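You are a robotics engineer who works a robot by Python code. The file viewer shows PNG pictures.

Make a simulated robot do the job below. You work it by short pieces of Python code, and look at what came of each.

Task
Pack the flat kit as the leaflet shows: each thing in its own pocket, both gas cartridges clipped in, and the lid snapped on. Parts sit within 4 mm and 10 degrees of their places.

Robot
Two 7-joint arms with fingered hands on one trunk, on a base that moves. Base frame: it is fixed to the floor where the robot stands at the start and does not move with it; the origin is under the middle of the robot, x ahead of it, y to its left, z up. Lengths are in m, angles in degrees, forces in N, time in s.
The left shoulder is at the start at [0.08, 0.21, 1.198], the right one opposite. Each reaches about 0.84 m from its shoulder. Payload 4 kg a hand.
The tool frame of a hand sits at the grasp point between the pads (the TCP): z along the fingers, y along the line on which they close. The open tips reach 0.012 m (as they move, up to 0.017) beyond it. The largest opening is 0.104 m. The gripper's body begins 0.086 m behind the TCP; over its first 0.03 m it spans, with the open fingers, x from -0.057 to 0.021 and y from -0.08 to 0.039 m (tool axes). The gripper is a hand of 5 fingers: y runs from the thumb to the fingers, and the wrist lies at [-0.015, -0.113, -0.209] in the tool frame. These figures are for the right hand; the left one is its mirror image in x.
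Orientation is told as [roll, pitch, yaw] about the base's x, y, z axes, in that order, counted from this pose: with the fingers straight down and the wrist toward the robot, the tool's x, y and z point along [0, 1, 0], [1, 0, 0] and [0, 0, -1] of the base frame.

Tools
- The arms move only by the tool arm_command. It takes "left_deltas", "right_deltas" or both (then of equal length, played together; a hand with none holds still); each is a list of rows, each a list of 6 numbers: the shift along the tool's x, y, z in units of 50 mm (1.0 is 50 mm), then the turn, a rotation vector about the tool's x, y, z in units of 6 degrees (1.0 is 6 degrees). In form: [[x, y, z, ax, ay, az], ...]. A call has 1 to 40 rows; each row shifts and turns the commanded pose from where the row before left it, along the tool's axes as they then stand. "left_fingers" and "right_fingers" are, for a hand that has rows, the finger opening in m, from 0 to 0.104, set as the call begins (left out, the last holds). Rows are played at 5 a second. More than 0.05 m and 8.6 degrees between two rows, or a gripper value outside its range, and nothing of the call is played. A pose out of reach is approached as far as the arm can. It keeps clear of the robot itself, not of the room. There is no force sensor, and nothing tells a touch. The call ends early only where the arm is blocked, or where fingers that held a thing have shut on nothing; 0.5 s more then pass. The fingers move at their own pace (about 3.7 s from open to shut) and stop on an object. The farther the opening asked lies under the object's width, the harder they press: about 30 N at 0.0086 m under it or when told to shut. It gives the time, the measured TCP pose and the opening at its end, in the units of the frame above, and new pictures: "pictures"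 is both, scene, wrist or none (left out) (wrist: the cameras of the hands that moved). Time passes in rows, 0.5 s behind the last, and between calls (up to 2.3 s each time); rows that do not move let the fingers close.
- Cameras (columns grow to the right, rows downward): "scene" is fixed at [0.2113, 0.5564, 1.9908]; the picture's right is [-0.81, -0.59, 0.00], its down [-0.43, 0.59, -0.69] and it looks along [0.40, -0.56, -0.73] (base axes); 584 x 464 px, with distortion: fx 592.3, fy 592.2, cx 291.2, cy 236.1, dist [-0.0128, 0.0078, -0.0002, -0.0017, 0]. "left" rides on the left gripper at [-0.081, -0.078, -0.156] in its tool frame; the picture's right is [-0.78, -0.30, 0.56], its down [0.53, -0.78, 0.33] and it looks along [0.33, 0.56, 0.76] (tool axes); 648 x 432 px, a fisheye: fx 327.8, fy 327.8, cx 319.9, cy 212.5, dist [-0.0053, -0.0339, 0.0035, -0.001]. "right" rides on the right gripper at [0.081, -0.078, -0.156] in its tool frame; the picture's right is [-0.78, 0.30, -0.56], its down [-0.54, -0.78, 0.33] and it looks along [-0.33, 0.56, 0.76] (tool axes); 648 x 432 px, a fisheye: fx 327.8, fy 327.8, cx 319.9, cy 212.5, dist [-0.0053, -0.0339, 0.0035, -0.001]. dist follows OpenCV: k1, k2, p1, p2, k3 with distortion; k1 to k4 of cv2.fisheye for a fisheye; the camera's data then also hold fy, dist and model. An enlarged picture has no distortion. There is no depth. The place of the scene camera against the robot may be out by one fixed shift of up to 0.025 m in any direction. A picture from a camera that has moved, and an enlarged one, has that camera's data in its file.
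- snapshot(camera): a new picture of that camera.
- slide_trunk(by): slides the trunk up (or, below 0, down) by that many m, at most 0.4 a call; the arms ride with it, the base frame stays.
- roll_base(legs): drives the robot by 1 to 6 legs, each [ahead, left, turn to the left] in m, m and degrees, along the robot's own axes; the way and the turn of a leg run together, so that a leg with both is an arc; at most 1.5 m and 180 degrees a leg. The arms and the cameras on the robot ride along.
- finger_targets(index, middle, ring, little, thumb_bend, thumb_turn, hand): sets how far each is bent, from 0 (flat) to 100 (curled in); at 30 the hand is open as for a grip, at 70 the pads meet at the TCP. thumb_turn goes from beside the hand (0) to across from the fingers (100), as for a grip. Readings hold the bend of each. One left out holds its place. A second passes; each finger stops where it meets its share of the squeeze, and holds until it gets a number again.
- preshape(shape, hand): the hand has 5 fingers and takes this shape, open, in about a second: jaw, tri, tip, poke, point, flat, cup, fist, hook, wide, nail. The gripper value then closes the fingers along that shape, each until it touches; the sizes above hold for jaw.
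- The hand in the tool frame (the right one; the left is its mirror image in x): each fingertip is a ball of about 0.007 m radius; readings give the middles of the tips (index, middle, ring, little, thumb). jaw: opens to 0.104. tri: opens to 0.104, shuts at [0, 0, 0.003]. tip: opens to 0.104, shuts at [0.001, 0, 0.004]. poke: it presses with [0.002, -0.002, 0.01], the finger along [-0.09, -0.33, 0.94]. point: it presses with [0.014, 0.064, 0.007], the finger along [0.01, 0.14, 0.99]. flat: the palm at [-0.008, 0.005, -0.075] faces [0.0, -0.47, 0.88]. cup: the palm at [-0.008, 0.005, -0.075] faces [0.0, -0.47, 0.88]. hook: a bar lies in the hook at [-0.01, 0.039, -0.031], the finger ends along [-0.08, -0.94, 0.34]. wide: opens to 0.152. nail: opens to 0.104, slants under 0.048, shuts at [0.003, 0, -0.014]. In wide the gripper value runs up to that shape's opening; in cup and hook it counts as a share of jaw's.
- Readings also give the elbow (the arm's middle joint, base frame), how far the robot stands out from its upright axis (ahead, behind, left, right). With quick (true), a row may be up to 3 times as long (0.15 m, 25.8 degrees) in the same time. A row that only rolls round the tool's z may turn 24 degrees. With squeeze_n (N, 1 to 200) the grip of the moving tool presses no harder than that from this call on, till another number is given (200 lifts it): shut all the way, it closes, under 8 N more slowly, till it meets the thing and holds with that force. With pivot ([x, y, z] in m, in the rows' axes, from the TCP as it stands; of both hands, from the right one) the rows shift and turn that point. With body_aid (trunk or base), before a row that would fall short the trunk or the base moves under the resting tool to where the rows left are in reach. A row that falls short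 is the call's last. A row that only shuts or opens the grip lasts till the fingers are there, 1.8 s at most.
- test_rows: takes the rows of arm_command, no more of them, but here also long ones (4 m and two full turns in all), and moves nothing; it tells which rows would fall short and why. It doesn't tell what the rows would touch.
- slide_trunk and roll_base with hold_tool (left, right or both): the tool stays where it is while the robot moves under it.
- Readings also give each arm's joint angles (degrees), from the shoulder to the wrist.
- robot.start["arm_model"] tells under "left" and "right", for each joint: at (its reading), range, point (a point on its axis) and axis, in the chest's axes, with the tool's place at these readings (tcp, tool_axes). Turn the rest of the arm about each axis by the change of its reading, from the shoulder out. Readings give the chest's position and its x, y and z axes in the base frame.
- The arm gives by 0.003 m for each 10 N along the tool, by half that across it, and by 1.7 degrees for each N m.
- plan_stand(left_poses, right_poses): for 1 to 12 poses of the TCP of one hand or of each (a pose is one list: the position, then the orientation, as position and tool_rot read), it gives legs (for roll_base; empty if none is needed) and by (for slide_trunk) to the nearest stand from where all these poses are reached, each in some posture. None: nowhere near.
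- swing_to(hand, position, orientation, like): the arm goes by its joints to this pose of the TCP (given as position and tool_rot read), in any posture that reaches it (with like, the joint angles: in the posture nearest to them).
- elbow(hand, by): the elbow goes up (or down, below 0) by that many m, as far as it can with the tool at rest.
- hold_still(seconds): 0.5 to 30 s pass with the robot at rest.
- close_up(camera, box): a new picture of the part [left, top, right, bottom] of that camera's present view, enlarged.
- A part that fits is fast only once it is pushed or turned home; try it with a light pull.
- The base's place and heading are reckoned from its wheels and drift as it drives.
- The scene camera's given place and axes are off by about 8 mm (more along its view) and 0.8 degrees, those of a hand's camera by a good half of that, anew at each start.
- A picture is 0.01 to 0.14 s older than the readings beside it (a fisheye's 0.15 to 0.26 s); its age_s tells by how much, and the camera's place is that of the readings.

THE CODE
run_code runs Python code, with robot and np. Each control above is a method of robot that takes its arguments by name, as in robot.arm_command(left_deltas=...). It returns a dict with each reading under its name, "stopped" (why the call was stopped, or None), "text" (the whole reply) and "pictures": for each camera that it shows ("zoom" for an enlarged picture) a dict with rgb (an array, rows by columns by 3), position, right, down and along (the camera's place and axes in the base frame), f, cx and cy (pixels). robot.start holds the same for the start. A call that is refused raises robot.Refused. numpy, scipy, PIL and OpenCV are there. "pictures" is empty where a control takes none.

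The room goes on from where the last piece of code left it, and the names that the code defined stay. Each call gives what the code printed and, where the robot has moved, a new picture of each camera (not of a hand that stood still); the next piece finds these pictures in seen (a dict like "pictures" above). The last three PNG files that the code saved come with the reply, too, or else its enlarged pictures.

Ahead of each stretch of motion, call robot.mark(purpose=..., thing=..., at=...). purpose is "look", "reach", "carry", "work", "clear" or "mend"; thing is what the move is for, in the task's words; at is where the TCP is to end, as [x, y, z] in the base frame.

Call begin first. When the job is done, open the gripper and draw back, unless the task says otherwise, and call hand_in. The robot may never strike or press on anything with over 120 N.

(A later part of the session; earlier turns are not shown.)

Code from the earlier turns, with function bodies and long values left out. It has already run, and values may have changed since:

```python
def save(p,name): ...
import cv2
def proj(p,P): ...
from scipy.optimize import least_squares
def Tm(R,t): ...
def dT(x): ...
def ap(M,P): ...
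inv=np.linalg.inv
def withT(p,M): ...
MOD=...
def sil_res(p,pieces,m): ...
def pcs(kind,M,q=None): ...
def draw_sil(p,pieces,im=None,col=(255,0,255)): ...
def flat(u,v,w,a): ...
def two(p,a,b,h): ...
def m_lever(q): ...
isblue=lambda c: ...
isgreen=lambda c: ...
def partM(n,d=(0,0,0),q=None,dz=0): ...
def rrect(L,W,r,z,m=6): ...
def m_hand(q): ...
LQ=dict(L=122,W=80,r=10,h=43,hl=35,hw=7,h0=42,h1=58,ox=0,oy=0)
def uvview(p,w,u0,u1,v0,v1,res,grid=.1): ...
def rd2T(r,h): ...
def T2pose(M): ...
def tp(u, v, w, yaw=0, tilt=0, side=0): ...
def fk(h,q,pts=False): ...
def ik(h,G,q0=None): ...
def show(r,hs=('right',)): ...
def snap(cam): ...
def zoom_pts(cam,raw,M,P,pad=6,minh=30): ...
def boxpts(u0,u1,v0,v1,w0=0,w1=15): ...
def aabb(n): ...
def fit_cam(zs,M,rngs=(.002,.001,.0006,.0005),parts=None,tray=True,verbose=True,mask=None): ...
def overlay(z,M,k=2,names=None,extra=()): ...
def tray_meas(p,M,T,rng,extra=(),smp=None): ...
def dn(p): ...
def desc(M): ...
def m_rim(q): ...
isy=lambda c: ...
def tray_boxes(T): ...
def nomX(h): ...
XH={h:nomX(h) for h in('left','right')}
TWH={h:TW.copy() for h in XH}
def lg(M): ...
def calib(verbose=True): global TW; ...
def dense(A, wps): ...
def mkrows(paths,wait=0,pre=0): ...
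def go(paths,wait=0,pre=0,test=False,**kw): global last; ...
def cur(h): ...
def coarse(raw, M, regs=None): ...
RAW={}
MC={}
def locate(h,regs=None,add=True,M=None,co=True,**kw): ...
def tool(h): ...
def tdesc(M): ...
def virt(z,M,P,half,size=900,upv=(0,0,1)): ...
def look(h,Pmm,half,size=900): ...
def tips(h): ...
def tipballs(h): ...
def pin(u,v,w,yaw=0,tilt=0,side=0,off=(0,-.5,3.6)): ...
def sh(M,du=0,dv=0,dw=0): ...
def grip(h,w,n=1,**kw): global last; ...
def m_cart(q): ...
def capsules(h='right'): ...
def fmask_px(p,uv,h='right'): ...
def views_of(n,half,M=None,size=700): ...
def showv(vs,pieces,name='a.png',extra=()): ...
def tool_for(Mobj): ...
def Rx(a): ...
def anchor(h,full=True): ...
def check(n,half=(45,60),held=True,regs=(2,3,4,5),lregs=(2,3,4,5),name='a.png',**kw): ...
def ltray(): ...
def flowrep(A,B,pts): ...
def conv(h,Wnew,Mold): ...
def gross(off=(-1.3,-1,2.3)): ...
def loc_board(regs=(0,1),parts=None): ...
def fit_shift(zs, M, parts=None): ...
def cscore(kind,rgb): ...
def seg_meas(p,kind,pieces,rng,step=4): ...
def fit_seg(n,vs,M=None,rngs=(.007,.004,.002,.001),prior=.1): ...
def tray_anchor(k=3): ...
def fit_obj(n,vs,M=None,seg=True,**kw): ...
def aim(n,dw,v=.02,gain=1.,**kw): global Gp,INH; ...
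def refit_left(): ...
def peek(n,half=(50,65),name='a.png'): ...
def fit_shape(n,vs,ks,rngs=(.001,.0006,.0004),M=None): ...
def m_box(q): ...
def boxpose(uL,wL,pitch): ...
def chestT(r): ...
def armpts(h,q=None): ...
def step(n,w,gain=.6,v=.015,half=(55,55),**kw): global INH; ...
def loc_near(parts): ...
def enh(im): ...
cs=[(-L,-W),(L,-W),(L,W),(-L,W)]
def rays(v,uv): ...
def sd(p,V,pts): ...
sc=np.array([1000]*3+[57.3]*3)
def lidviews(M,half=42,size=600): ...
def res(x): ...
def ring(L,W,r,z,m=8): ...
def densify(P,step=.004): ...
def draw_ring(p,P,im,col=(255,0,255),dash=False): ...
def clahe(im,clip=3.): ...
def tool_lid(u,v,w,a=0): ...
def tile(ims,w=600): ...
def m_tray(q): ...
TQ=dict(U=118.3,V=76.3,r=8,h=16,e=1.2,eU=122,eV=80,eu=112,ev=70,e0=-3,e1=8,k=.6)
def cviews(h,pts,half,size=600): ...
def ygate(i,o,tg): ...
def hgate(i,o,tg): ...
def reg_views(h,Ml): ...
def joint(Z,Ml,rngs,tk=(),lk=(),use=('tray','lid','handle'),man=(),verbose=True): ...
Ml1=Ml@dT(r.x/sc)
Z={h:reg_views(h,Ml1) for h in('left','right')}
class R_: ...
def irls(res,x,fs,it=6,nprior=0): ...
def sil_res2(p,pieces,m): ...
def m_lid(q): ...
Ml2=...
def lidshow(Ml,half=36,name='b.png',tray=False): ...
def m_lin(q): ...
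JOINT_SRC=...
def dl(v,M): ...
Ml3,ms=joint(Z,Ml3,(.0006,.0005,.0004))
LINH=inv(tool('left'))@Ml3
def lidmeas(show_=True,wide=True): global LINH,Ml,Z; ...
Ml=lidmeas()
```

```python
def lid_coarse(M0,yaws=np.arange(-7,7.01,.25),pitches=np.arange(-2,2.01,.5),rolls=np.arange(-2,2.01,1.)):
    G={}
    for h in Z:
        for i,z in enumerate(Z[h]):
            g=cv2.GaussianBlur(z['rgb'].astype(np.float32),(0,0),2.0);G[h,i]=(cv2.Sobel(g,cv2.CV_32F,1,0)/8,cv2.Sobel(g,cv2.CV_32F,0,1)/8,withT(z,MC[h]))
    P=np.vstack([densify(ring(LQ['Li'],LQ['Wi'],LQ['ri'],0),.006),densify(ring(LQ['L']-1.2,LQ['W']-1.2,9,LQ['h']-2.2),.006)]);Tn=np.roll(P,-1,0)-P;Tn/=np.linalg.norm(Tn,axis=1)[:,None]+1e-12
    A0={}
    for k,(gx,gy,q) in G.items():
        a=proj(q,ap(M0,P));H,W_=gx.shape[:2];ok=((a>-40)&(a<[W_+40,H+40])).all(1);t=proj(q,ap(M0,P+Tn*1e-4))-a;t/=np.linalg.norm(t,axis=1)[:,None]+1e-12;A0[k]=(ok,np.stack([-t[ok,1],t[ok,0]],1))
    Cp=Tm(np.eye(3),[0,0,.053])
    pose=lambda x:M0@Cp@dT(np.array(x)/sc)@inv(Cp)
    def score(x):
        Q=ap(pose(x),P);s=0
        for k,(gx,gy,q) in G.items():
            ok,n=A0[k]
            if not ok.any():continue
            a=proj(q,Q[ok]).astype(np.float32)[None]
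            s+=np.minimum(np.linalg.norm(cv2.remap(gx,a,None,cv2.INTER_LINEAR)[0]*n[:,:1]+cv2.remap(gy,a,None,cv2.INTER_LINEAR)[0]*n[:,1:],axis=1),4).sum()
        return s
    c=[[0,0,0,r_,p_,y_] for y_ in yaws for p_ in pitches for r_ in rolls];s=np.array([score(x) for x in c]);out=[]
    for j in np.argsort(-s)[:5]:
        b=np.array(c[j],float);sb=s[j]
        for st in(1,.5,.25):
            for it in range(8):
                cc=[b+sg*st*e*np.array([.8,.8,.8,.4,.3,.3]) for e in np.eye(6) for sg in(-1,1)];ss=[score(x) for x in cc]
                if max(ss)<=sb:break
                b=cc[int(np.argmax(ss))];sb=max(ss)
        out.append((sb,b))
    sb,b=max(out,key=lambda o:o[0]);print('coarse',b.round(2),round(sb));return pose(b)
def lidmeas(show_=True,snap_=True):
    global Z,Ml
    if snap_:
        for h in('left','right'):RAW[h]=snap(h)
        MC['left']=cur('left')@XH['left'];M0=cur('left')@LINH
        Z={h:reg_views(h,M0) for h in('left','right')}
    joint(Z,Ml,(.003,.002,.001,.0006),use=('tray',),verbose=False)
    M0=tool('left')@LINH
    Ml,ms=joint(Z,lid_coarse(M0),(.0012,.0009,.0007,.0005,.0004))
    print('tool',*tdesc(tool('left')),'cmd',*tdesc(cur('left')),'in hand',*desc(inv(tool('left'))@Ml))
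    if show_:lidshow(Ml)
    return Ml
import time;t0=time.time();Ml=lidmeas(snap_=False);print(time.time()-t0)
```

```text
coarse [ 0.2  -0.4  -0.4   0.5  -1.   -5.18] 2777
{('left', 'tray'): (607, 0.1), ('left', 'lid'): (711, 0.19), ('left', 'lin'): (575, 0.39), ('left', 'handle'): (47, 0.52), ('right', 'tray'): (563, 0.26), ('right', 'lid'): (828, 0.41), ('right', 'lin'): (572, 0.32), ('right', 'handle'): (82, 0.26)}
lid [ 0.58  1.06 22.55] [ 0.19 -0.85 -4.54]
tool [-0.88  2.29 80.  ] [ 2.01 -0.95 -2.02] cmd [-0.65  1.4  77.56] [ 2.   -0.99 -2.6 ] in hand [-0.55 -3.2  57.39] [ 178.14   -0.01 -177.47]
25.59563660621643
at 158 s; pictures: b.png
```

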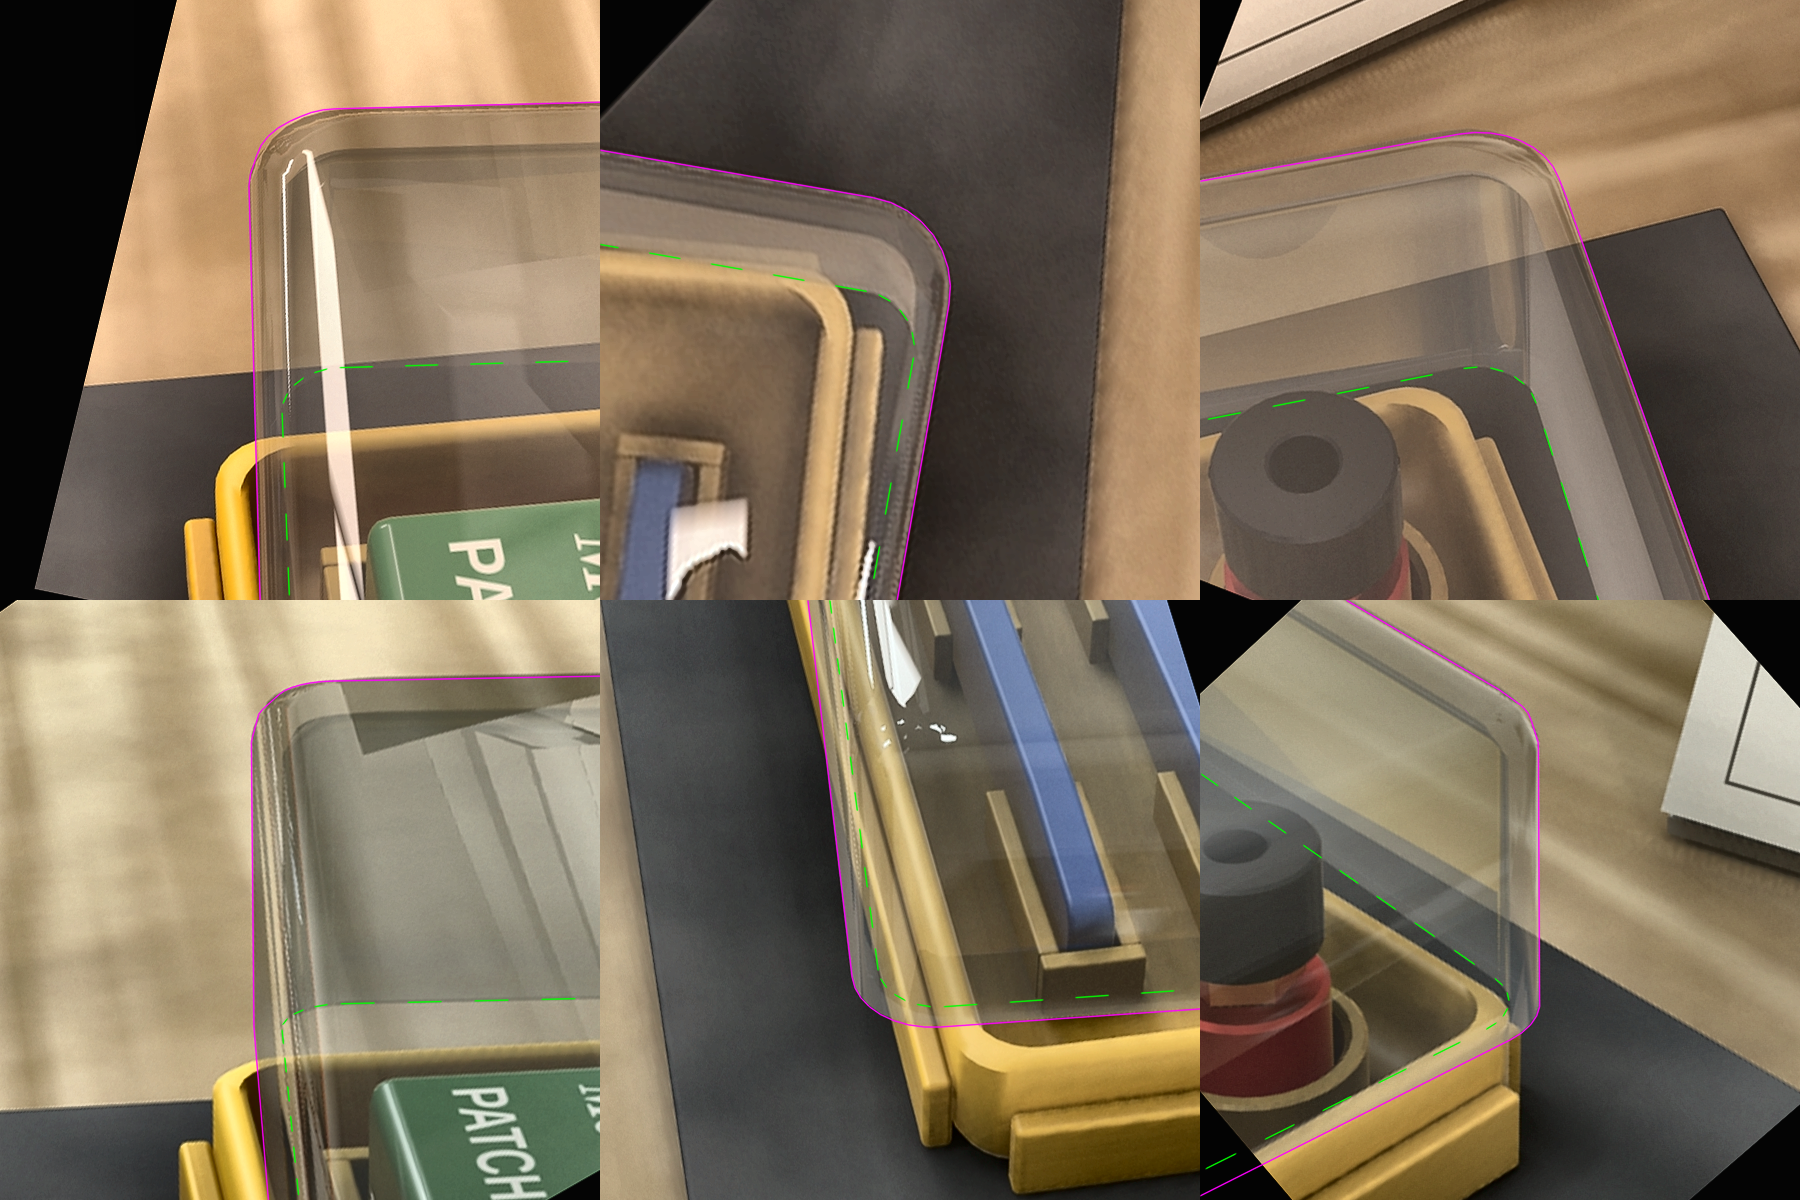

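```python
LINH=inv(tool('left'))@Ml
anchor('left',full=True)
last=robot.hold_still(seconds=0.5);show(last,('left',))
Ml=lidmeas(show_=False)
save(RAW['left']['rgb'],'a.png')
```

```text
t 158.7 stopped None
left uvw [-0.8  3.2 78.7] tilt,side,yaw [ 2.3  -0.72 -2.08] w 0.0089 tri bend [67.0, 66.0, 100.0, 100.0, 66.0, 100.0] q [-24.9, 4.6, -10.1, 108.3, -25.4, -83.3, 41.5]
   tips [[-9.3, 10.4, 4.2], [7.6, 11.7, 3.8], [24.5, -3.9, -64.4], [37.1, -6.1, -71.2], [-0.2, -13.2, 2.2]]
coarse [ 0.2  -0.2  -0.4   0.2   0.   -0.08] 2931
{('left', 'tray'): (610, 0.1), ('left', 'lid'): (707, 0.23), ('left', 'lin'): (548, 0.32), ('left', 'handle'): (48, 0.69), ('right', 'tray'): (574, 0.2), ('right', 'lid'): (823, 0.26), ('right', 'lin'): (576, 0.44), ('right', 'handle'): (102, 0.37)}
lid [-0.21  1.54 20.85] [ 0.26 -0.8  -4.96]
tool [-1.59  2.76 78.27] [ 2.02 -0.92 -2.27] cmd [-0.88  2.29 80.  ] [ 2.01 -0.95 -2.02] in hand [-0.51 -3.19 57.35] [ 178.2    -0.03 -177.31]
at 159 s; pictures: scene, a.png
```

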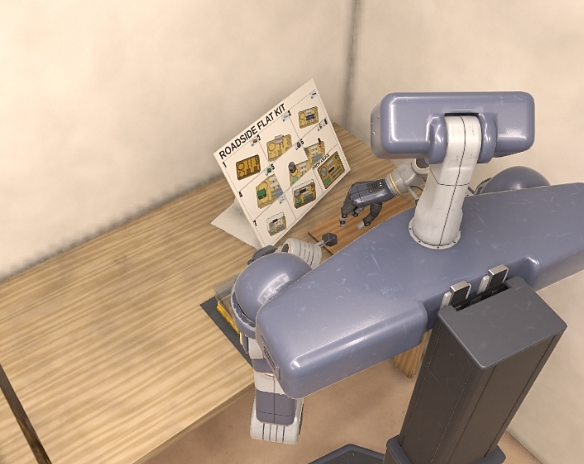

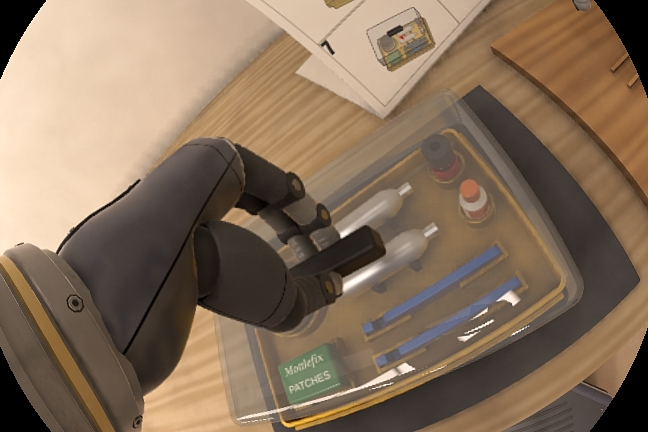

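```python
print({h:RAW[h].get('age_s') for h in RAW})
LINH=inv(tool('left'))@Ml
anchor('left',full=True)
last=robot.hold_still(seconds=0.7);show(last,('left',))
Ml=lidmeas(show_=False)
print({h:RAW[h].get('age_s') for h in RAW})
```

```text
{'right': 0.192, 'left': 0.212}
t 159.4 stopped None
left uvw [-0.8  3.2 78.8] tilt,side,yaw [ 2.3  -0.72 -2.08] w 0.0089 tri bend [67.0, 66.0, 100.0, 100.0, 66.0, 100.0] q [-24.9, 4.6, -10.1, 108.3, -25.4, -83.3, 41.5]
   tips [[-9.5, 11.2, 3.6], [7.6, 11.7, 3.8], [24.5, -3.9, -64.4], [37.1, -6.1, -71.2], [-0.2, -13.2, 2.2]]
coarse [ 0.6  -0.2  -0.4   0.2  -0.35  0.3 ] 2880
{('left', 'tray'): (591, 0.06), ('left', 'lid'): (706, 0.24), ('left', 'lin'): (562, 0.25), ('left', 'handle'): (47, 0.67), ('right', 'tray'): (576, 0.14), ('right', 'lid'): (839, 0.25), ('right', 'lin'): (603, 0.72), ('right', 'handle'): (98, 0.15)}
lid [ 0.72  1.59 21.06] [ 0.38 -1.01 -4.69]
tool [-1.44  2.74 78.49] [ 2.06 -0.93 -2.28] cmd [-1.59  2.76 78.27] [ 2.02 -0.92 -2.27] in hand [-1.27 -3.13 57.38] [ 178.28    0.17 -177.6 ]
{'right': 0.193, 'left': 0.213}
at 159 s; pictures: scene, 1041_zoom.png, 1042_zoom.png, 1043_zoom.png
```

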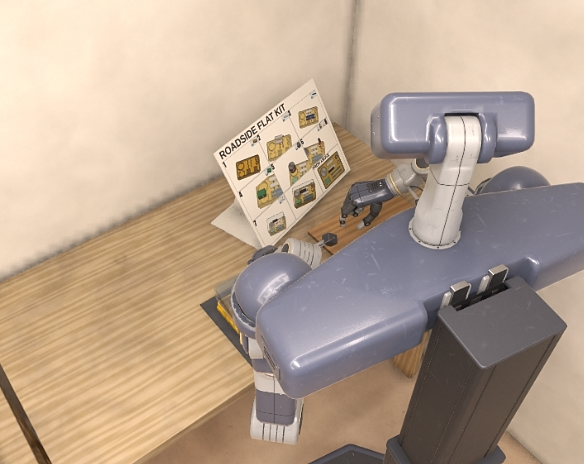

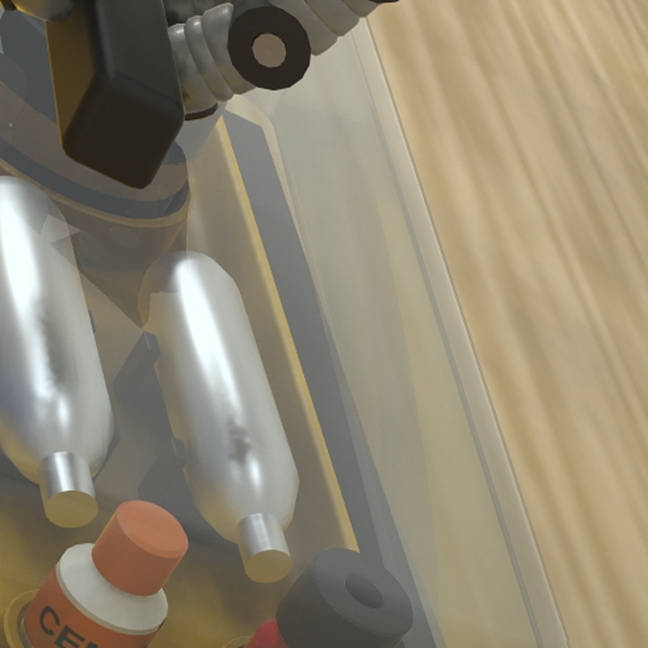

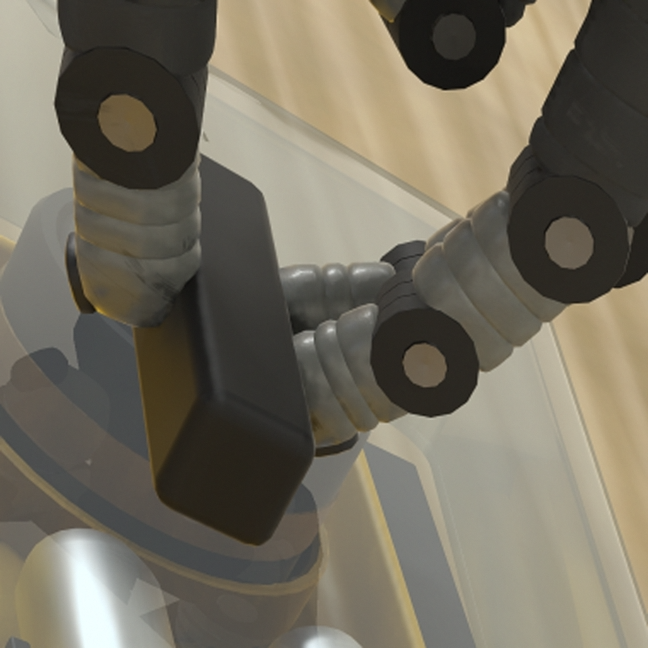

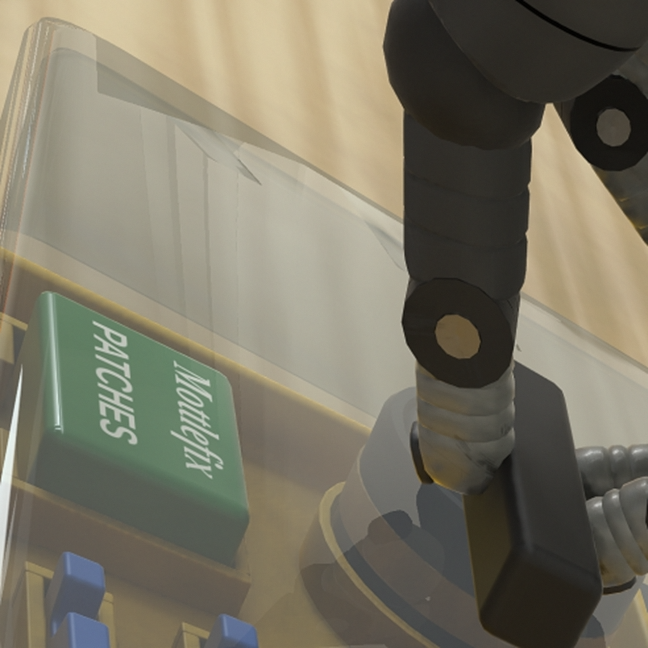

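```python
LINH=inv(tool('left'))@Ml
anchor('left',full=True)
last=robot.finger_targets(index=66,middle=66,thumb_bend=66,hand='left');show(last,('left',));print(last['text'][:400])
Ml=lidmeas(show_=True)
```

```text
t 160.2 stopped None
left uvw [-0.8  3.2 79. ] tilt,side,yaw [ 2.3  -0.72 -2.08] w 0.0155 fingers bend [69.0, 67.0, 100.0, 100.0, 68.0, 100.0] q [-24.9, 4.6, -10.1, 108.4, -25.4, -83.3, 41.4]
   tips [[-10.1, 8.8, 2.5], [12.6, 10.8, 3.6], [24.5, -3.9, -64.4], [37.1, -6.1, -71.2], [2.9, -18.1, 3.7]]
time_s: 160.2
left_position: [0.7637, -0.1124, 0.9059]
left_tool_rot: [-0.7, -2.1, -16.5]
left_width: 0.0155
left_shape: fingers
left_bend: [69.0, 67.0, 100.0, 100.0, 68.0, 100.0]
left_fingertips: [[-0.0101, 0.0088, 0.0025], [0.0126, 0.0108, 0.0036], [0.0245, -0.0039, -0.0644], [0.0371, -0.0061, -0.0712], [0.0029, -0.0181, 0.0037]]
left_joint angles: [-24.9, 4.6, -10.1, 108.4, -25.4, -83.3, 41.4]

coarse [ 2.4   0.    0.    1.   -1.35  1.2 ] 2123
{('left', 'tray'): (533, 0.04), ('left', 'lid'): (173, 0.8), ('left', 'lin'): (291, 0.79), ('right', 'tray'): (483, 0.19), ('right', 'lid'): (477, 0.59), ('right', 'lin'): (550, 0.52)}
lid [ 4.46  2.16 21.35] [ 1.26 -2.25 -3.36]
tool [-1.1   2.58 78.44] [ 2.18 -0.76 -2.27] cmd [-1.44  2.74 78.49] [ 2.06 -0.93 -2.28] in hand [-4.81 -2.36 57.11] [ 179.07    1.52 -178.97]
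at 160 s; pictures: scene, left, b.png
```

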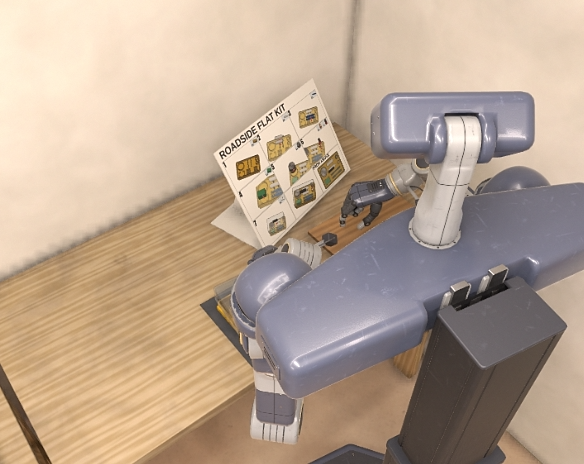

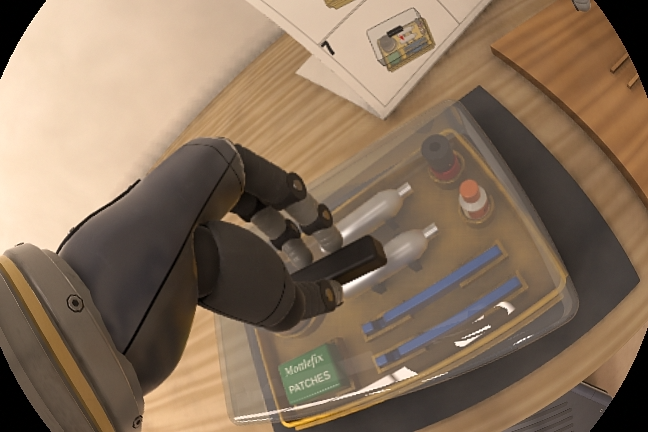

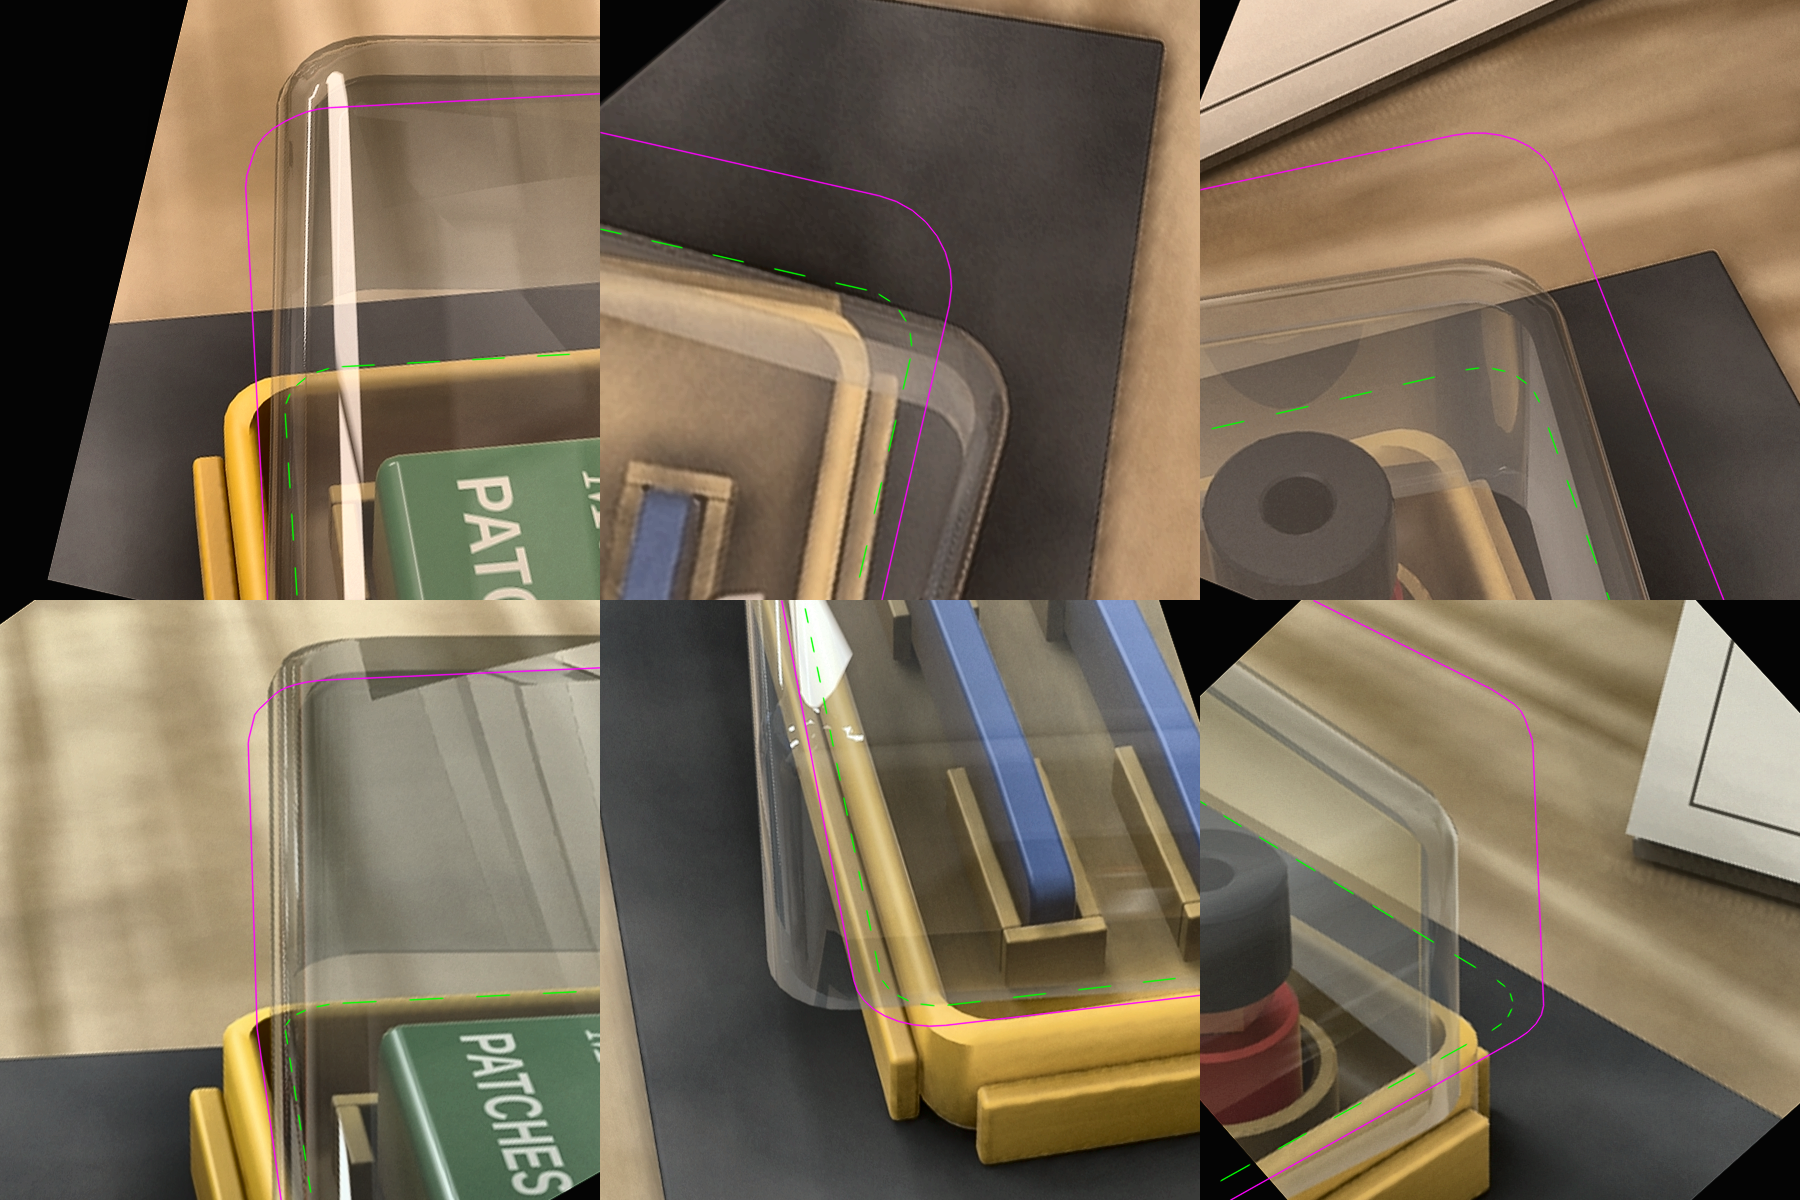

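```python
V=lidshow(Ml)
pts=[[[(370,37),(590,36),(277,110),(268,400),(266,590)],[(5,224),(330,317),(409,420),(365,590)],[(5,301),(265,259),(362,315),(444,590)]],[[(360,39),(590,36),(269,95),(268,380)],[(146,5),(168,360),(250,409)],[(5,58),(230,194),(258,240),(258,490)]]]
r=least_squares(lambda x:np.concatenate([sd(V[i][j],pcs('lid',Ml@dT(x/sc))[0],pts[i][j]) for i in(0,1) for j in range(3)]),np.zeros(6));print(r.x.round(2),r.fun.round(1))
Ml,ms=joint(Z,Ml@dT(r.x/sc),(.0012,.0009,.0007,.0005,.0004))
print('tool',*tdesc(tool('left')),'in hand',*desc(inv(tool('left'))@Ml))
print((ap(Ml,np.array([[x,y,0] for x,y in cs])/1000)*1000).round(1))
print((ap(inv(Ml),tips('left'))*1000).round(1))
lidshow(Ml)
def gripshow(name='a.png'):
    ims=[]
    for h in('left','right'):
        v=look(h,ap(Ml,np.array([0,0,.055]))*1000,45,900);im=draw_sil(v,pcs('handle',Ml),enh(v['rgb']));ims.append(draw_sil(v,[tipballs('left')[i] for i in(0,1,4)],im,(0,255,255)))
    save(np.hstack(ims),name)
gripshow()
```

```text
[-7.75 -4.06 -4.35 -1.79  2.04 -3.22] [  0.5   3.4  -4.4  -0.7  -2.2   1.1  -0.4   0.3   2.2   1.9   3.8   2.4  -0.6  -3.    1.    3.6   3.1  -2.3  -2.5   1.4 -10.1   2.3  -0.2  -2.7]
{('left', 'tray'): (541, 0.33), ('left', 'lid'): (699, 0.21), ('left', 'lin'): (557, 0.3), ('left', 'handle'): (62, 0.35), ('right', 'tray'): (473, 0.25), ('right', 'lid'): (841, 0.38), ('right', 'lin'): (575, 0.28), ('right', 'handle'): (96, 0.46)}
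lid [-3.61 -0.99 16.97] [-0.11 -0.04 -6.57]
tool [-1.6   2.62 78.48] [ 2.02 -0.98 -2.18] in hand [ 2.92 -5.85 61.3 ] [ 177.8    -0.78 -175.58]
[[-134.2  -66.9   17. ]
 [ 108.6  -94.8   17.2]
 [ 127.    64.9   16.9]
 [-115.8   92.9   16.7]]
[[ 11.1  13.3  59.5]
 [-11.7  13.6  58.1]
 [-23.4  -4.5 125.3]
 [-35.9  -8.  131.8]
 [  0.2 -14.4  57.1]]
at 160 s; pictures: b.png, a.png
```

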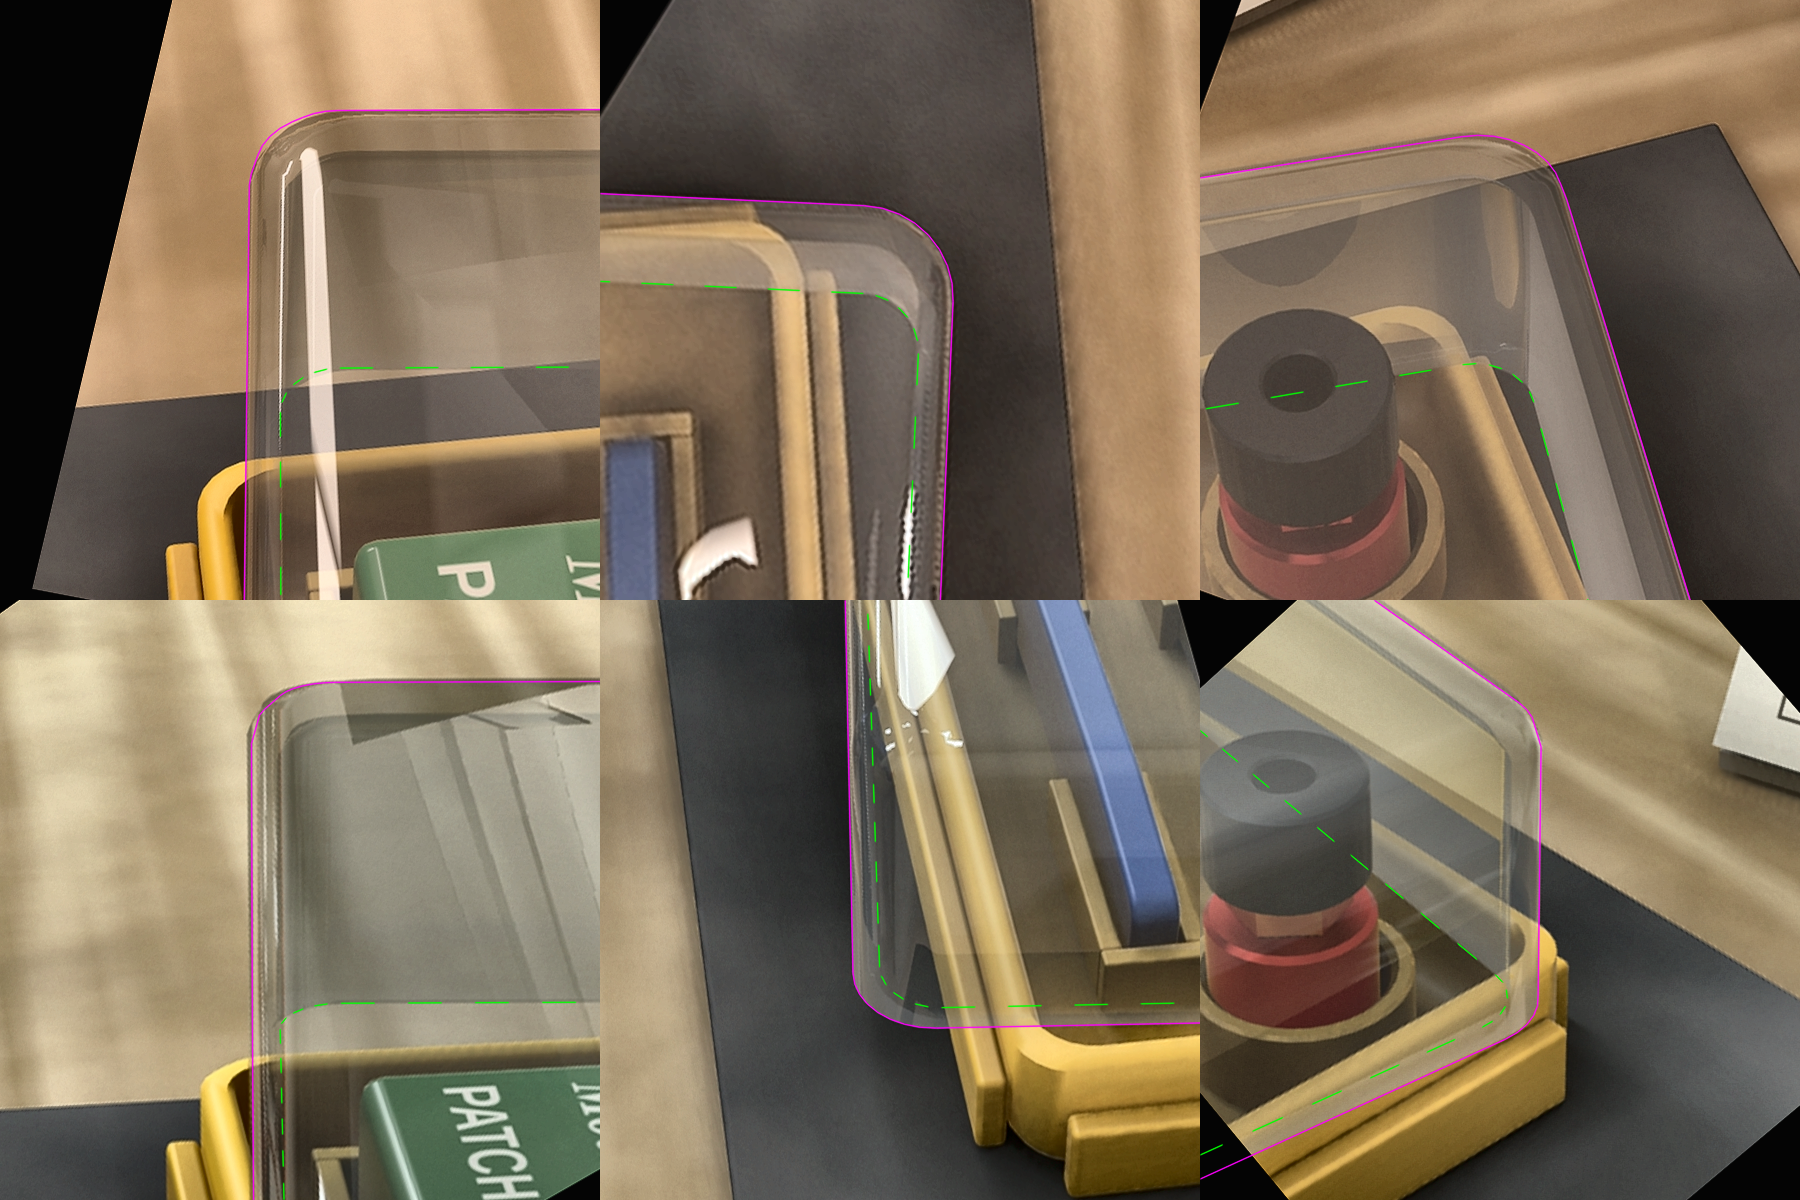

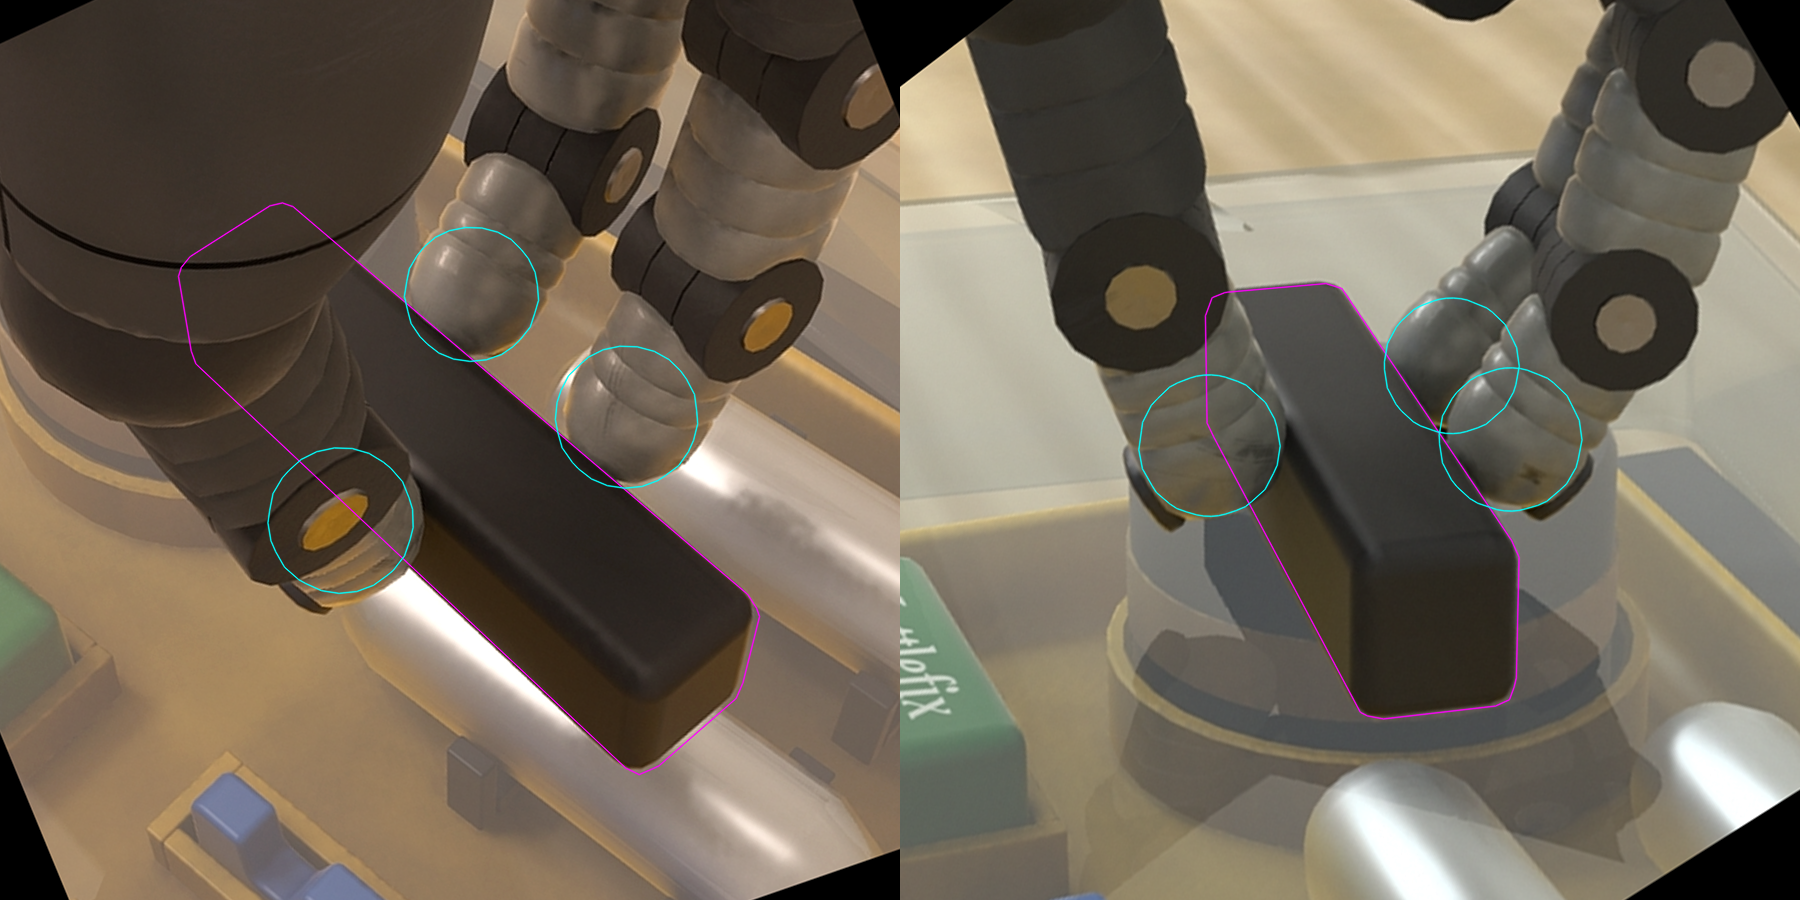

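```python
anchor('left',full=True)
Tg=flat(*Ml[:3,3],desc(Ml)[1][2])@tp(0,0.5,55.7,0,2)
print(tdesc(Tg),tdesc(cur('left')))
robot.mark(purpose='mend',thing='lid',at=(TWH['left']@Tg)[:3,3].round(4).tolist())
go({'left':[(Tg,.02,0)]},pre=1,wait=1,left_fingers=0.024,squeeze_n=9)
LINH=inv(Tg)@Ml
Ml=lidmeas(show_=False);gripshow();print((ap(inv(Ml),tips('left'))*1000).round(1))
```

```text
(array([-3.55, -0.49, 72.67]), array([ 2.  , -0.  , -6.57])) (array([-1.6 ,  2.62, 78.48]), array([ 2.02, -0.98, -2.18]))
t 163.2 stopped None
left uvw [-1.6 -1.6 74.6] tilt,side,yaw [ 2.2  -0.11 -6.36] w 0.0234 tri bend [61.0, 61.0, 95.0, 96.0, 61.0, 100.0] q [-24.1, 2.7, -9.7, 109.1, -23.4, -80.5, 36.9]
   tips [[-9.4, 19.1, 5.1], [8.2, 19.4, 4.3], [25.6, -6.9, -54.5], [35.5, -7.8, -62.1], [1.3, -20.1, 3.6]]
   meas-cmd (tool axes, mm/mrad) [ 1.4 -1.7 -2.5  2.4 -1.6 -3.8]
coarse [-1.   -0.6   0.    0.1  -0.45 -0.03] 2629
{('left', 'tray'): (576, 0.14), ('left', 'lid'): (544, 0.44), ('left', 'lin'): (592, 0.51), ('left', 'handle'): (98, 0.08), ('right', 'tray'): (468, 0.22), ('right', 'lid'): (541, 0.77), ('right', 'lin'): (516, 0.45), ('right', 'handle'): (48, 0.49)}
lid [-3.5  -1.81 17.25] [-0.05 -0.25 -6.25]
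tool [-3.4  -1.31 73.34] [ 2.02 -0.2  -6.54] cmd [-3.55 -0.49 72.67] [ 2.   -0.   -6.57] in hand [ 0.24 -2.48 56.03] [177.93   0.05 179.71]
[[  9.8  19.7  51.7]
 [ -7.8  20.   52.5]
 [-25.3  -8.3 110.3]
 [-35.2  -9.4 117.9]
 [ -1.1 -19.5  51.8]]
at 163 s; pictures: scene, left, a.png
```

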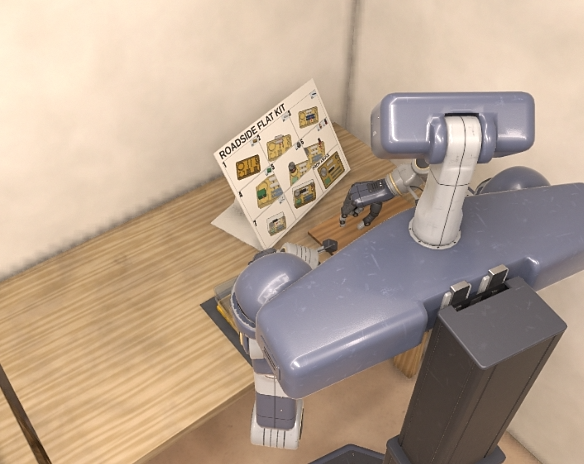

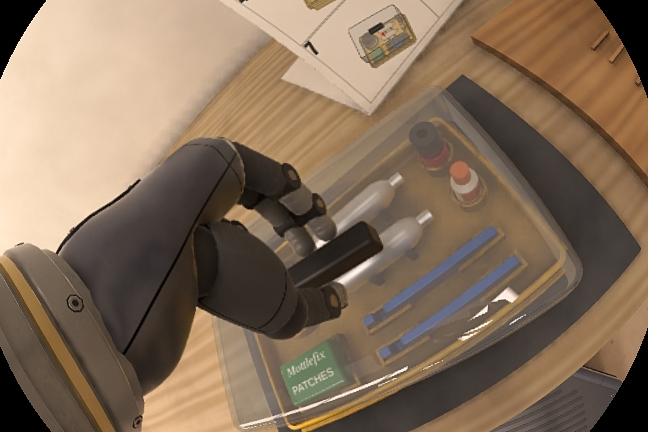

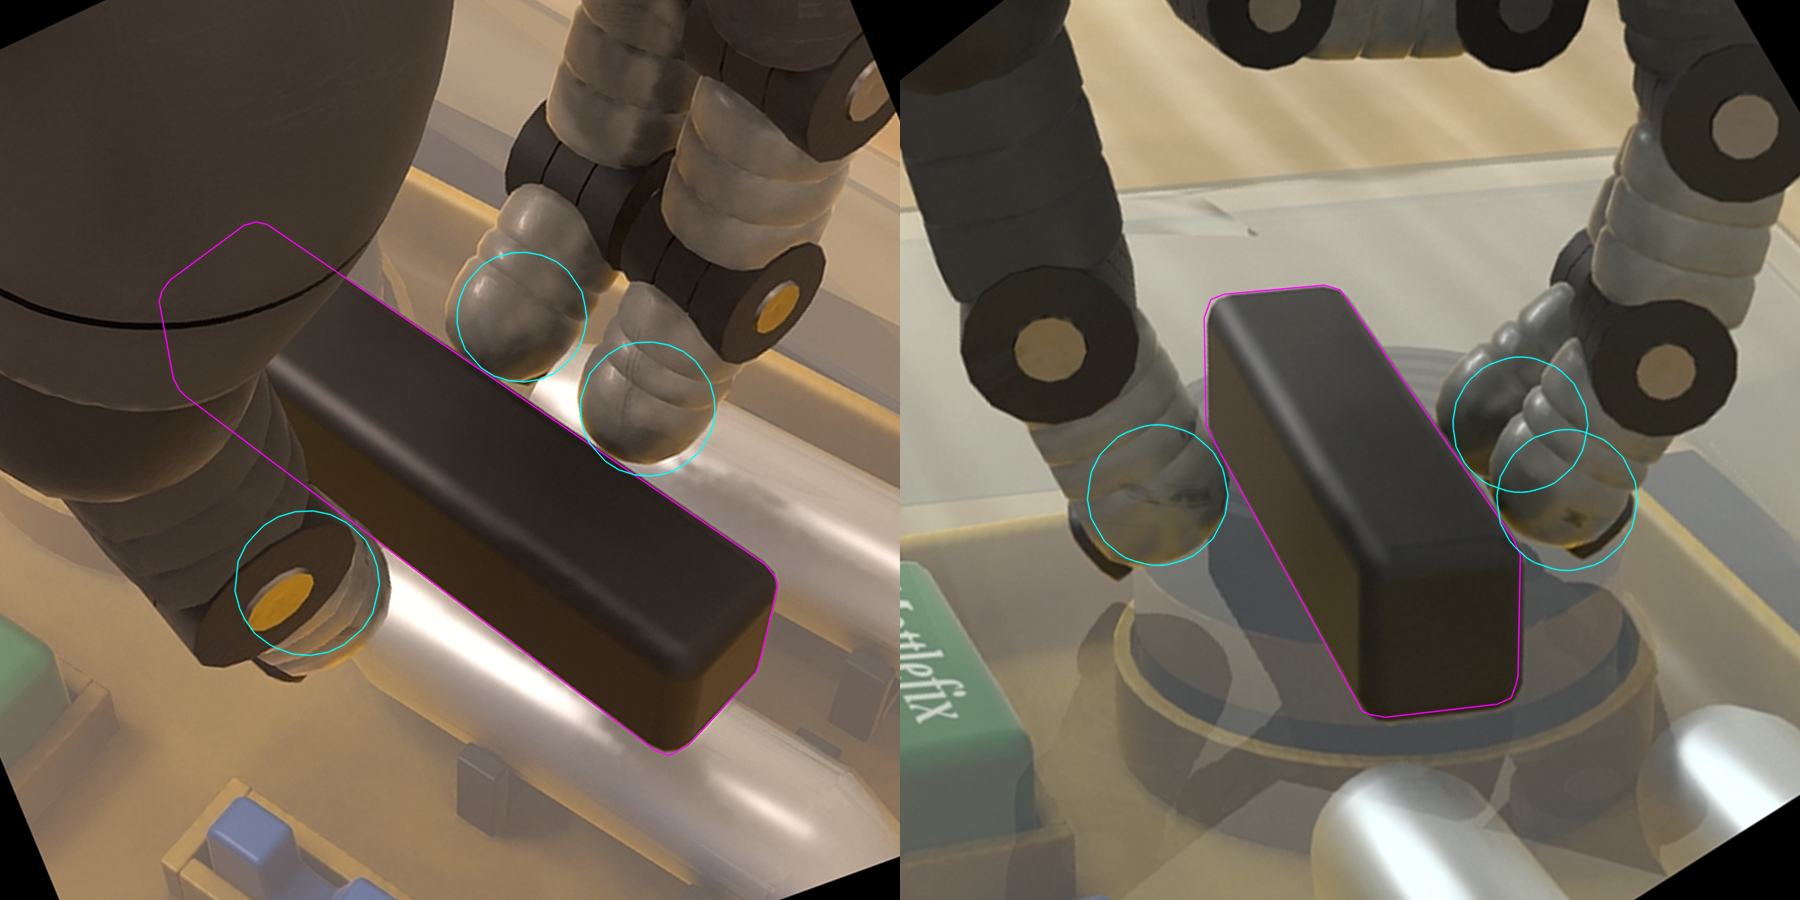

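```python
anchor('left',full=True)
grip('left',0.011,n=3,squeeze_n=9)
Ml=lidmeas(show_=True);gripshow();print((ap(inv(Ml),tips('left'))*1000).round(1))
```

```text
t 164.5 stopped None
left uvw [-1.3 -1.6 74.3] tilt,side,yaw [ 2.2  -0.11 -6.46] w 0.0141 tri bend [65.0, 65.0, 99.0, 100.0, 65.0, 100.0] q [-24.1, 2.7, -9.8, 109.1, -23.4, -80.4, 36.9]
   tips [[-8.1, 14.2, 3.5], [9.1, 13.8, 4.2], [25.1, -6.7, -61.0], [36.0, -7.4, -67.1], [0.3, -13.1, 2.1]]
coarse [-0.4  -0.4   0.    0.2   0.08  1.72] 2738
{('left', 'tray'): (533, 0.11), ('left', 'lid'): (724, 0.21), ('left', 'lin'): (554, 0.27), ('left', 'handle'): (54, 0.38), ('right', 'tray'): (469, 0.23), ('right', 'lid'): (829, 0.3), ('right', 'lin'): (590, 0.31), ('right', 'handle'): (110, 0.35)}
lid [-3.49 -1.76 17.  ] [-0.08  0.02 -4.71]
tool [-3.11 -1.33 72.44] [ 1.96 -0.26 -6.53] cmd [-3.4  -1.31 73.34] [ 2.02 -0.2  -6.54] in hand [ 0.58 -2.37 55.39] [177.97  -0.34 178.19]
[[  8.9  14.4  52.5]
 [ -8.3  14.6  51.7]
 [-25.3  -7.7 116. ]
 [-36.3  -8.2 122.1]
 [ -0.4 -12.6  52.9]]
at 164 s; pictures: scene, left, b.png, a.png
```

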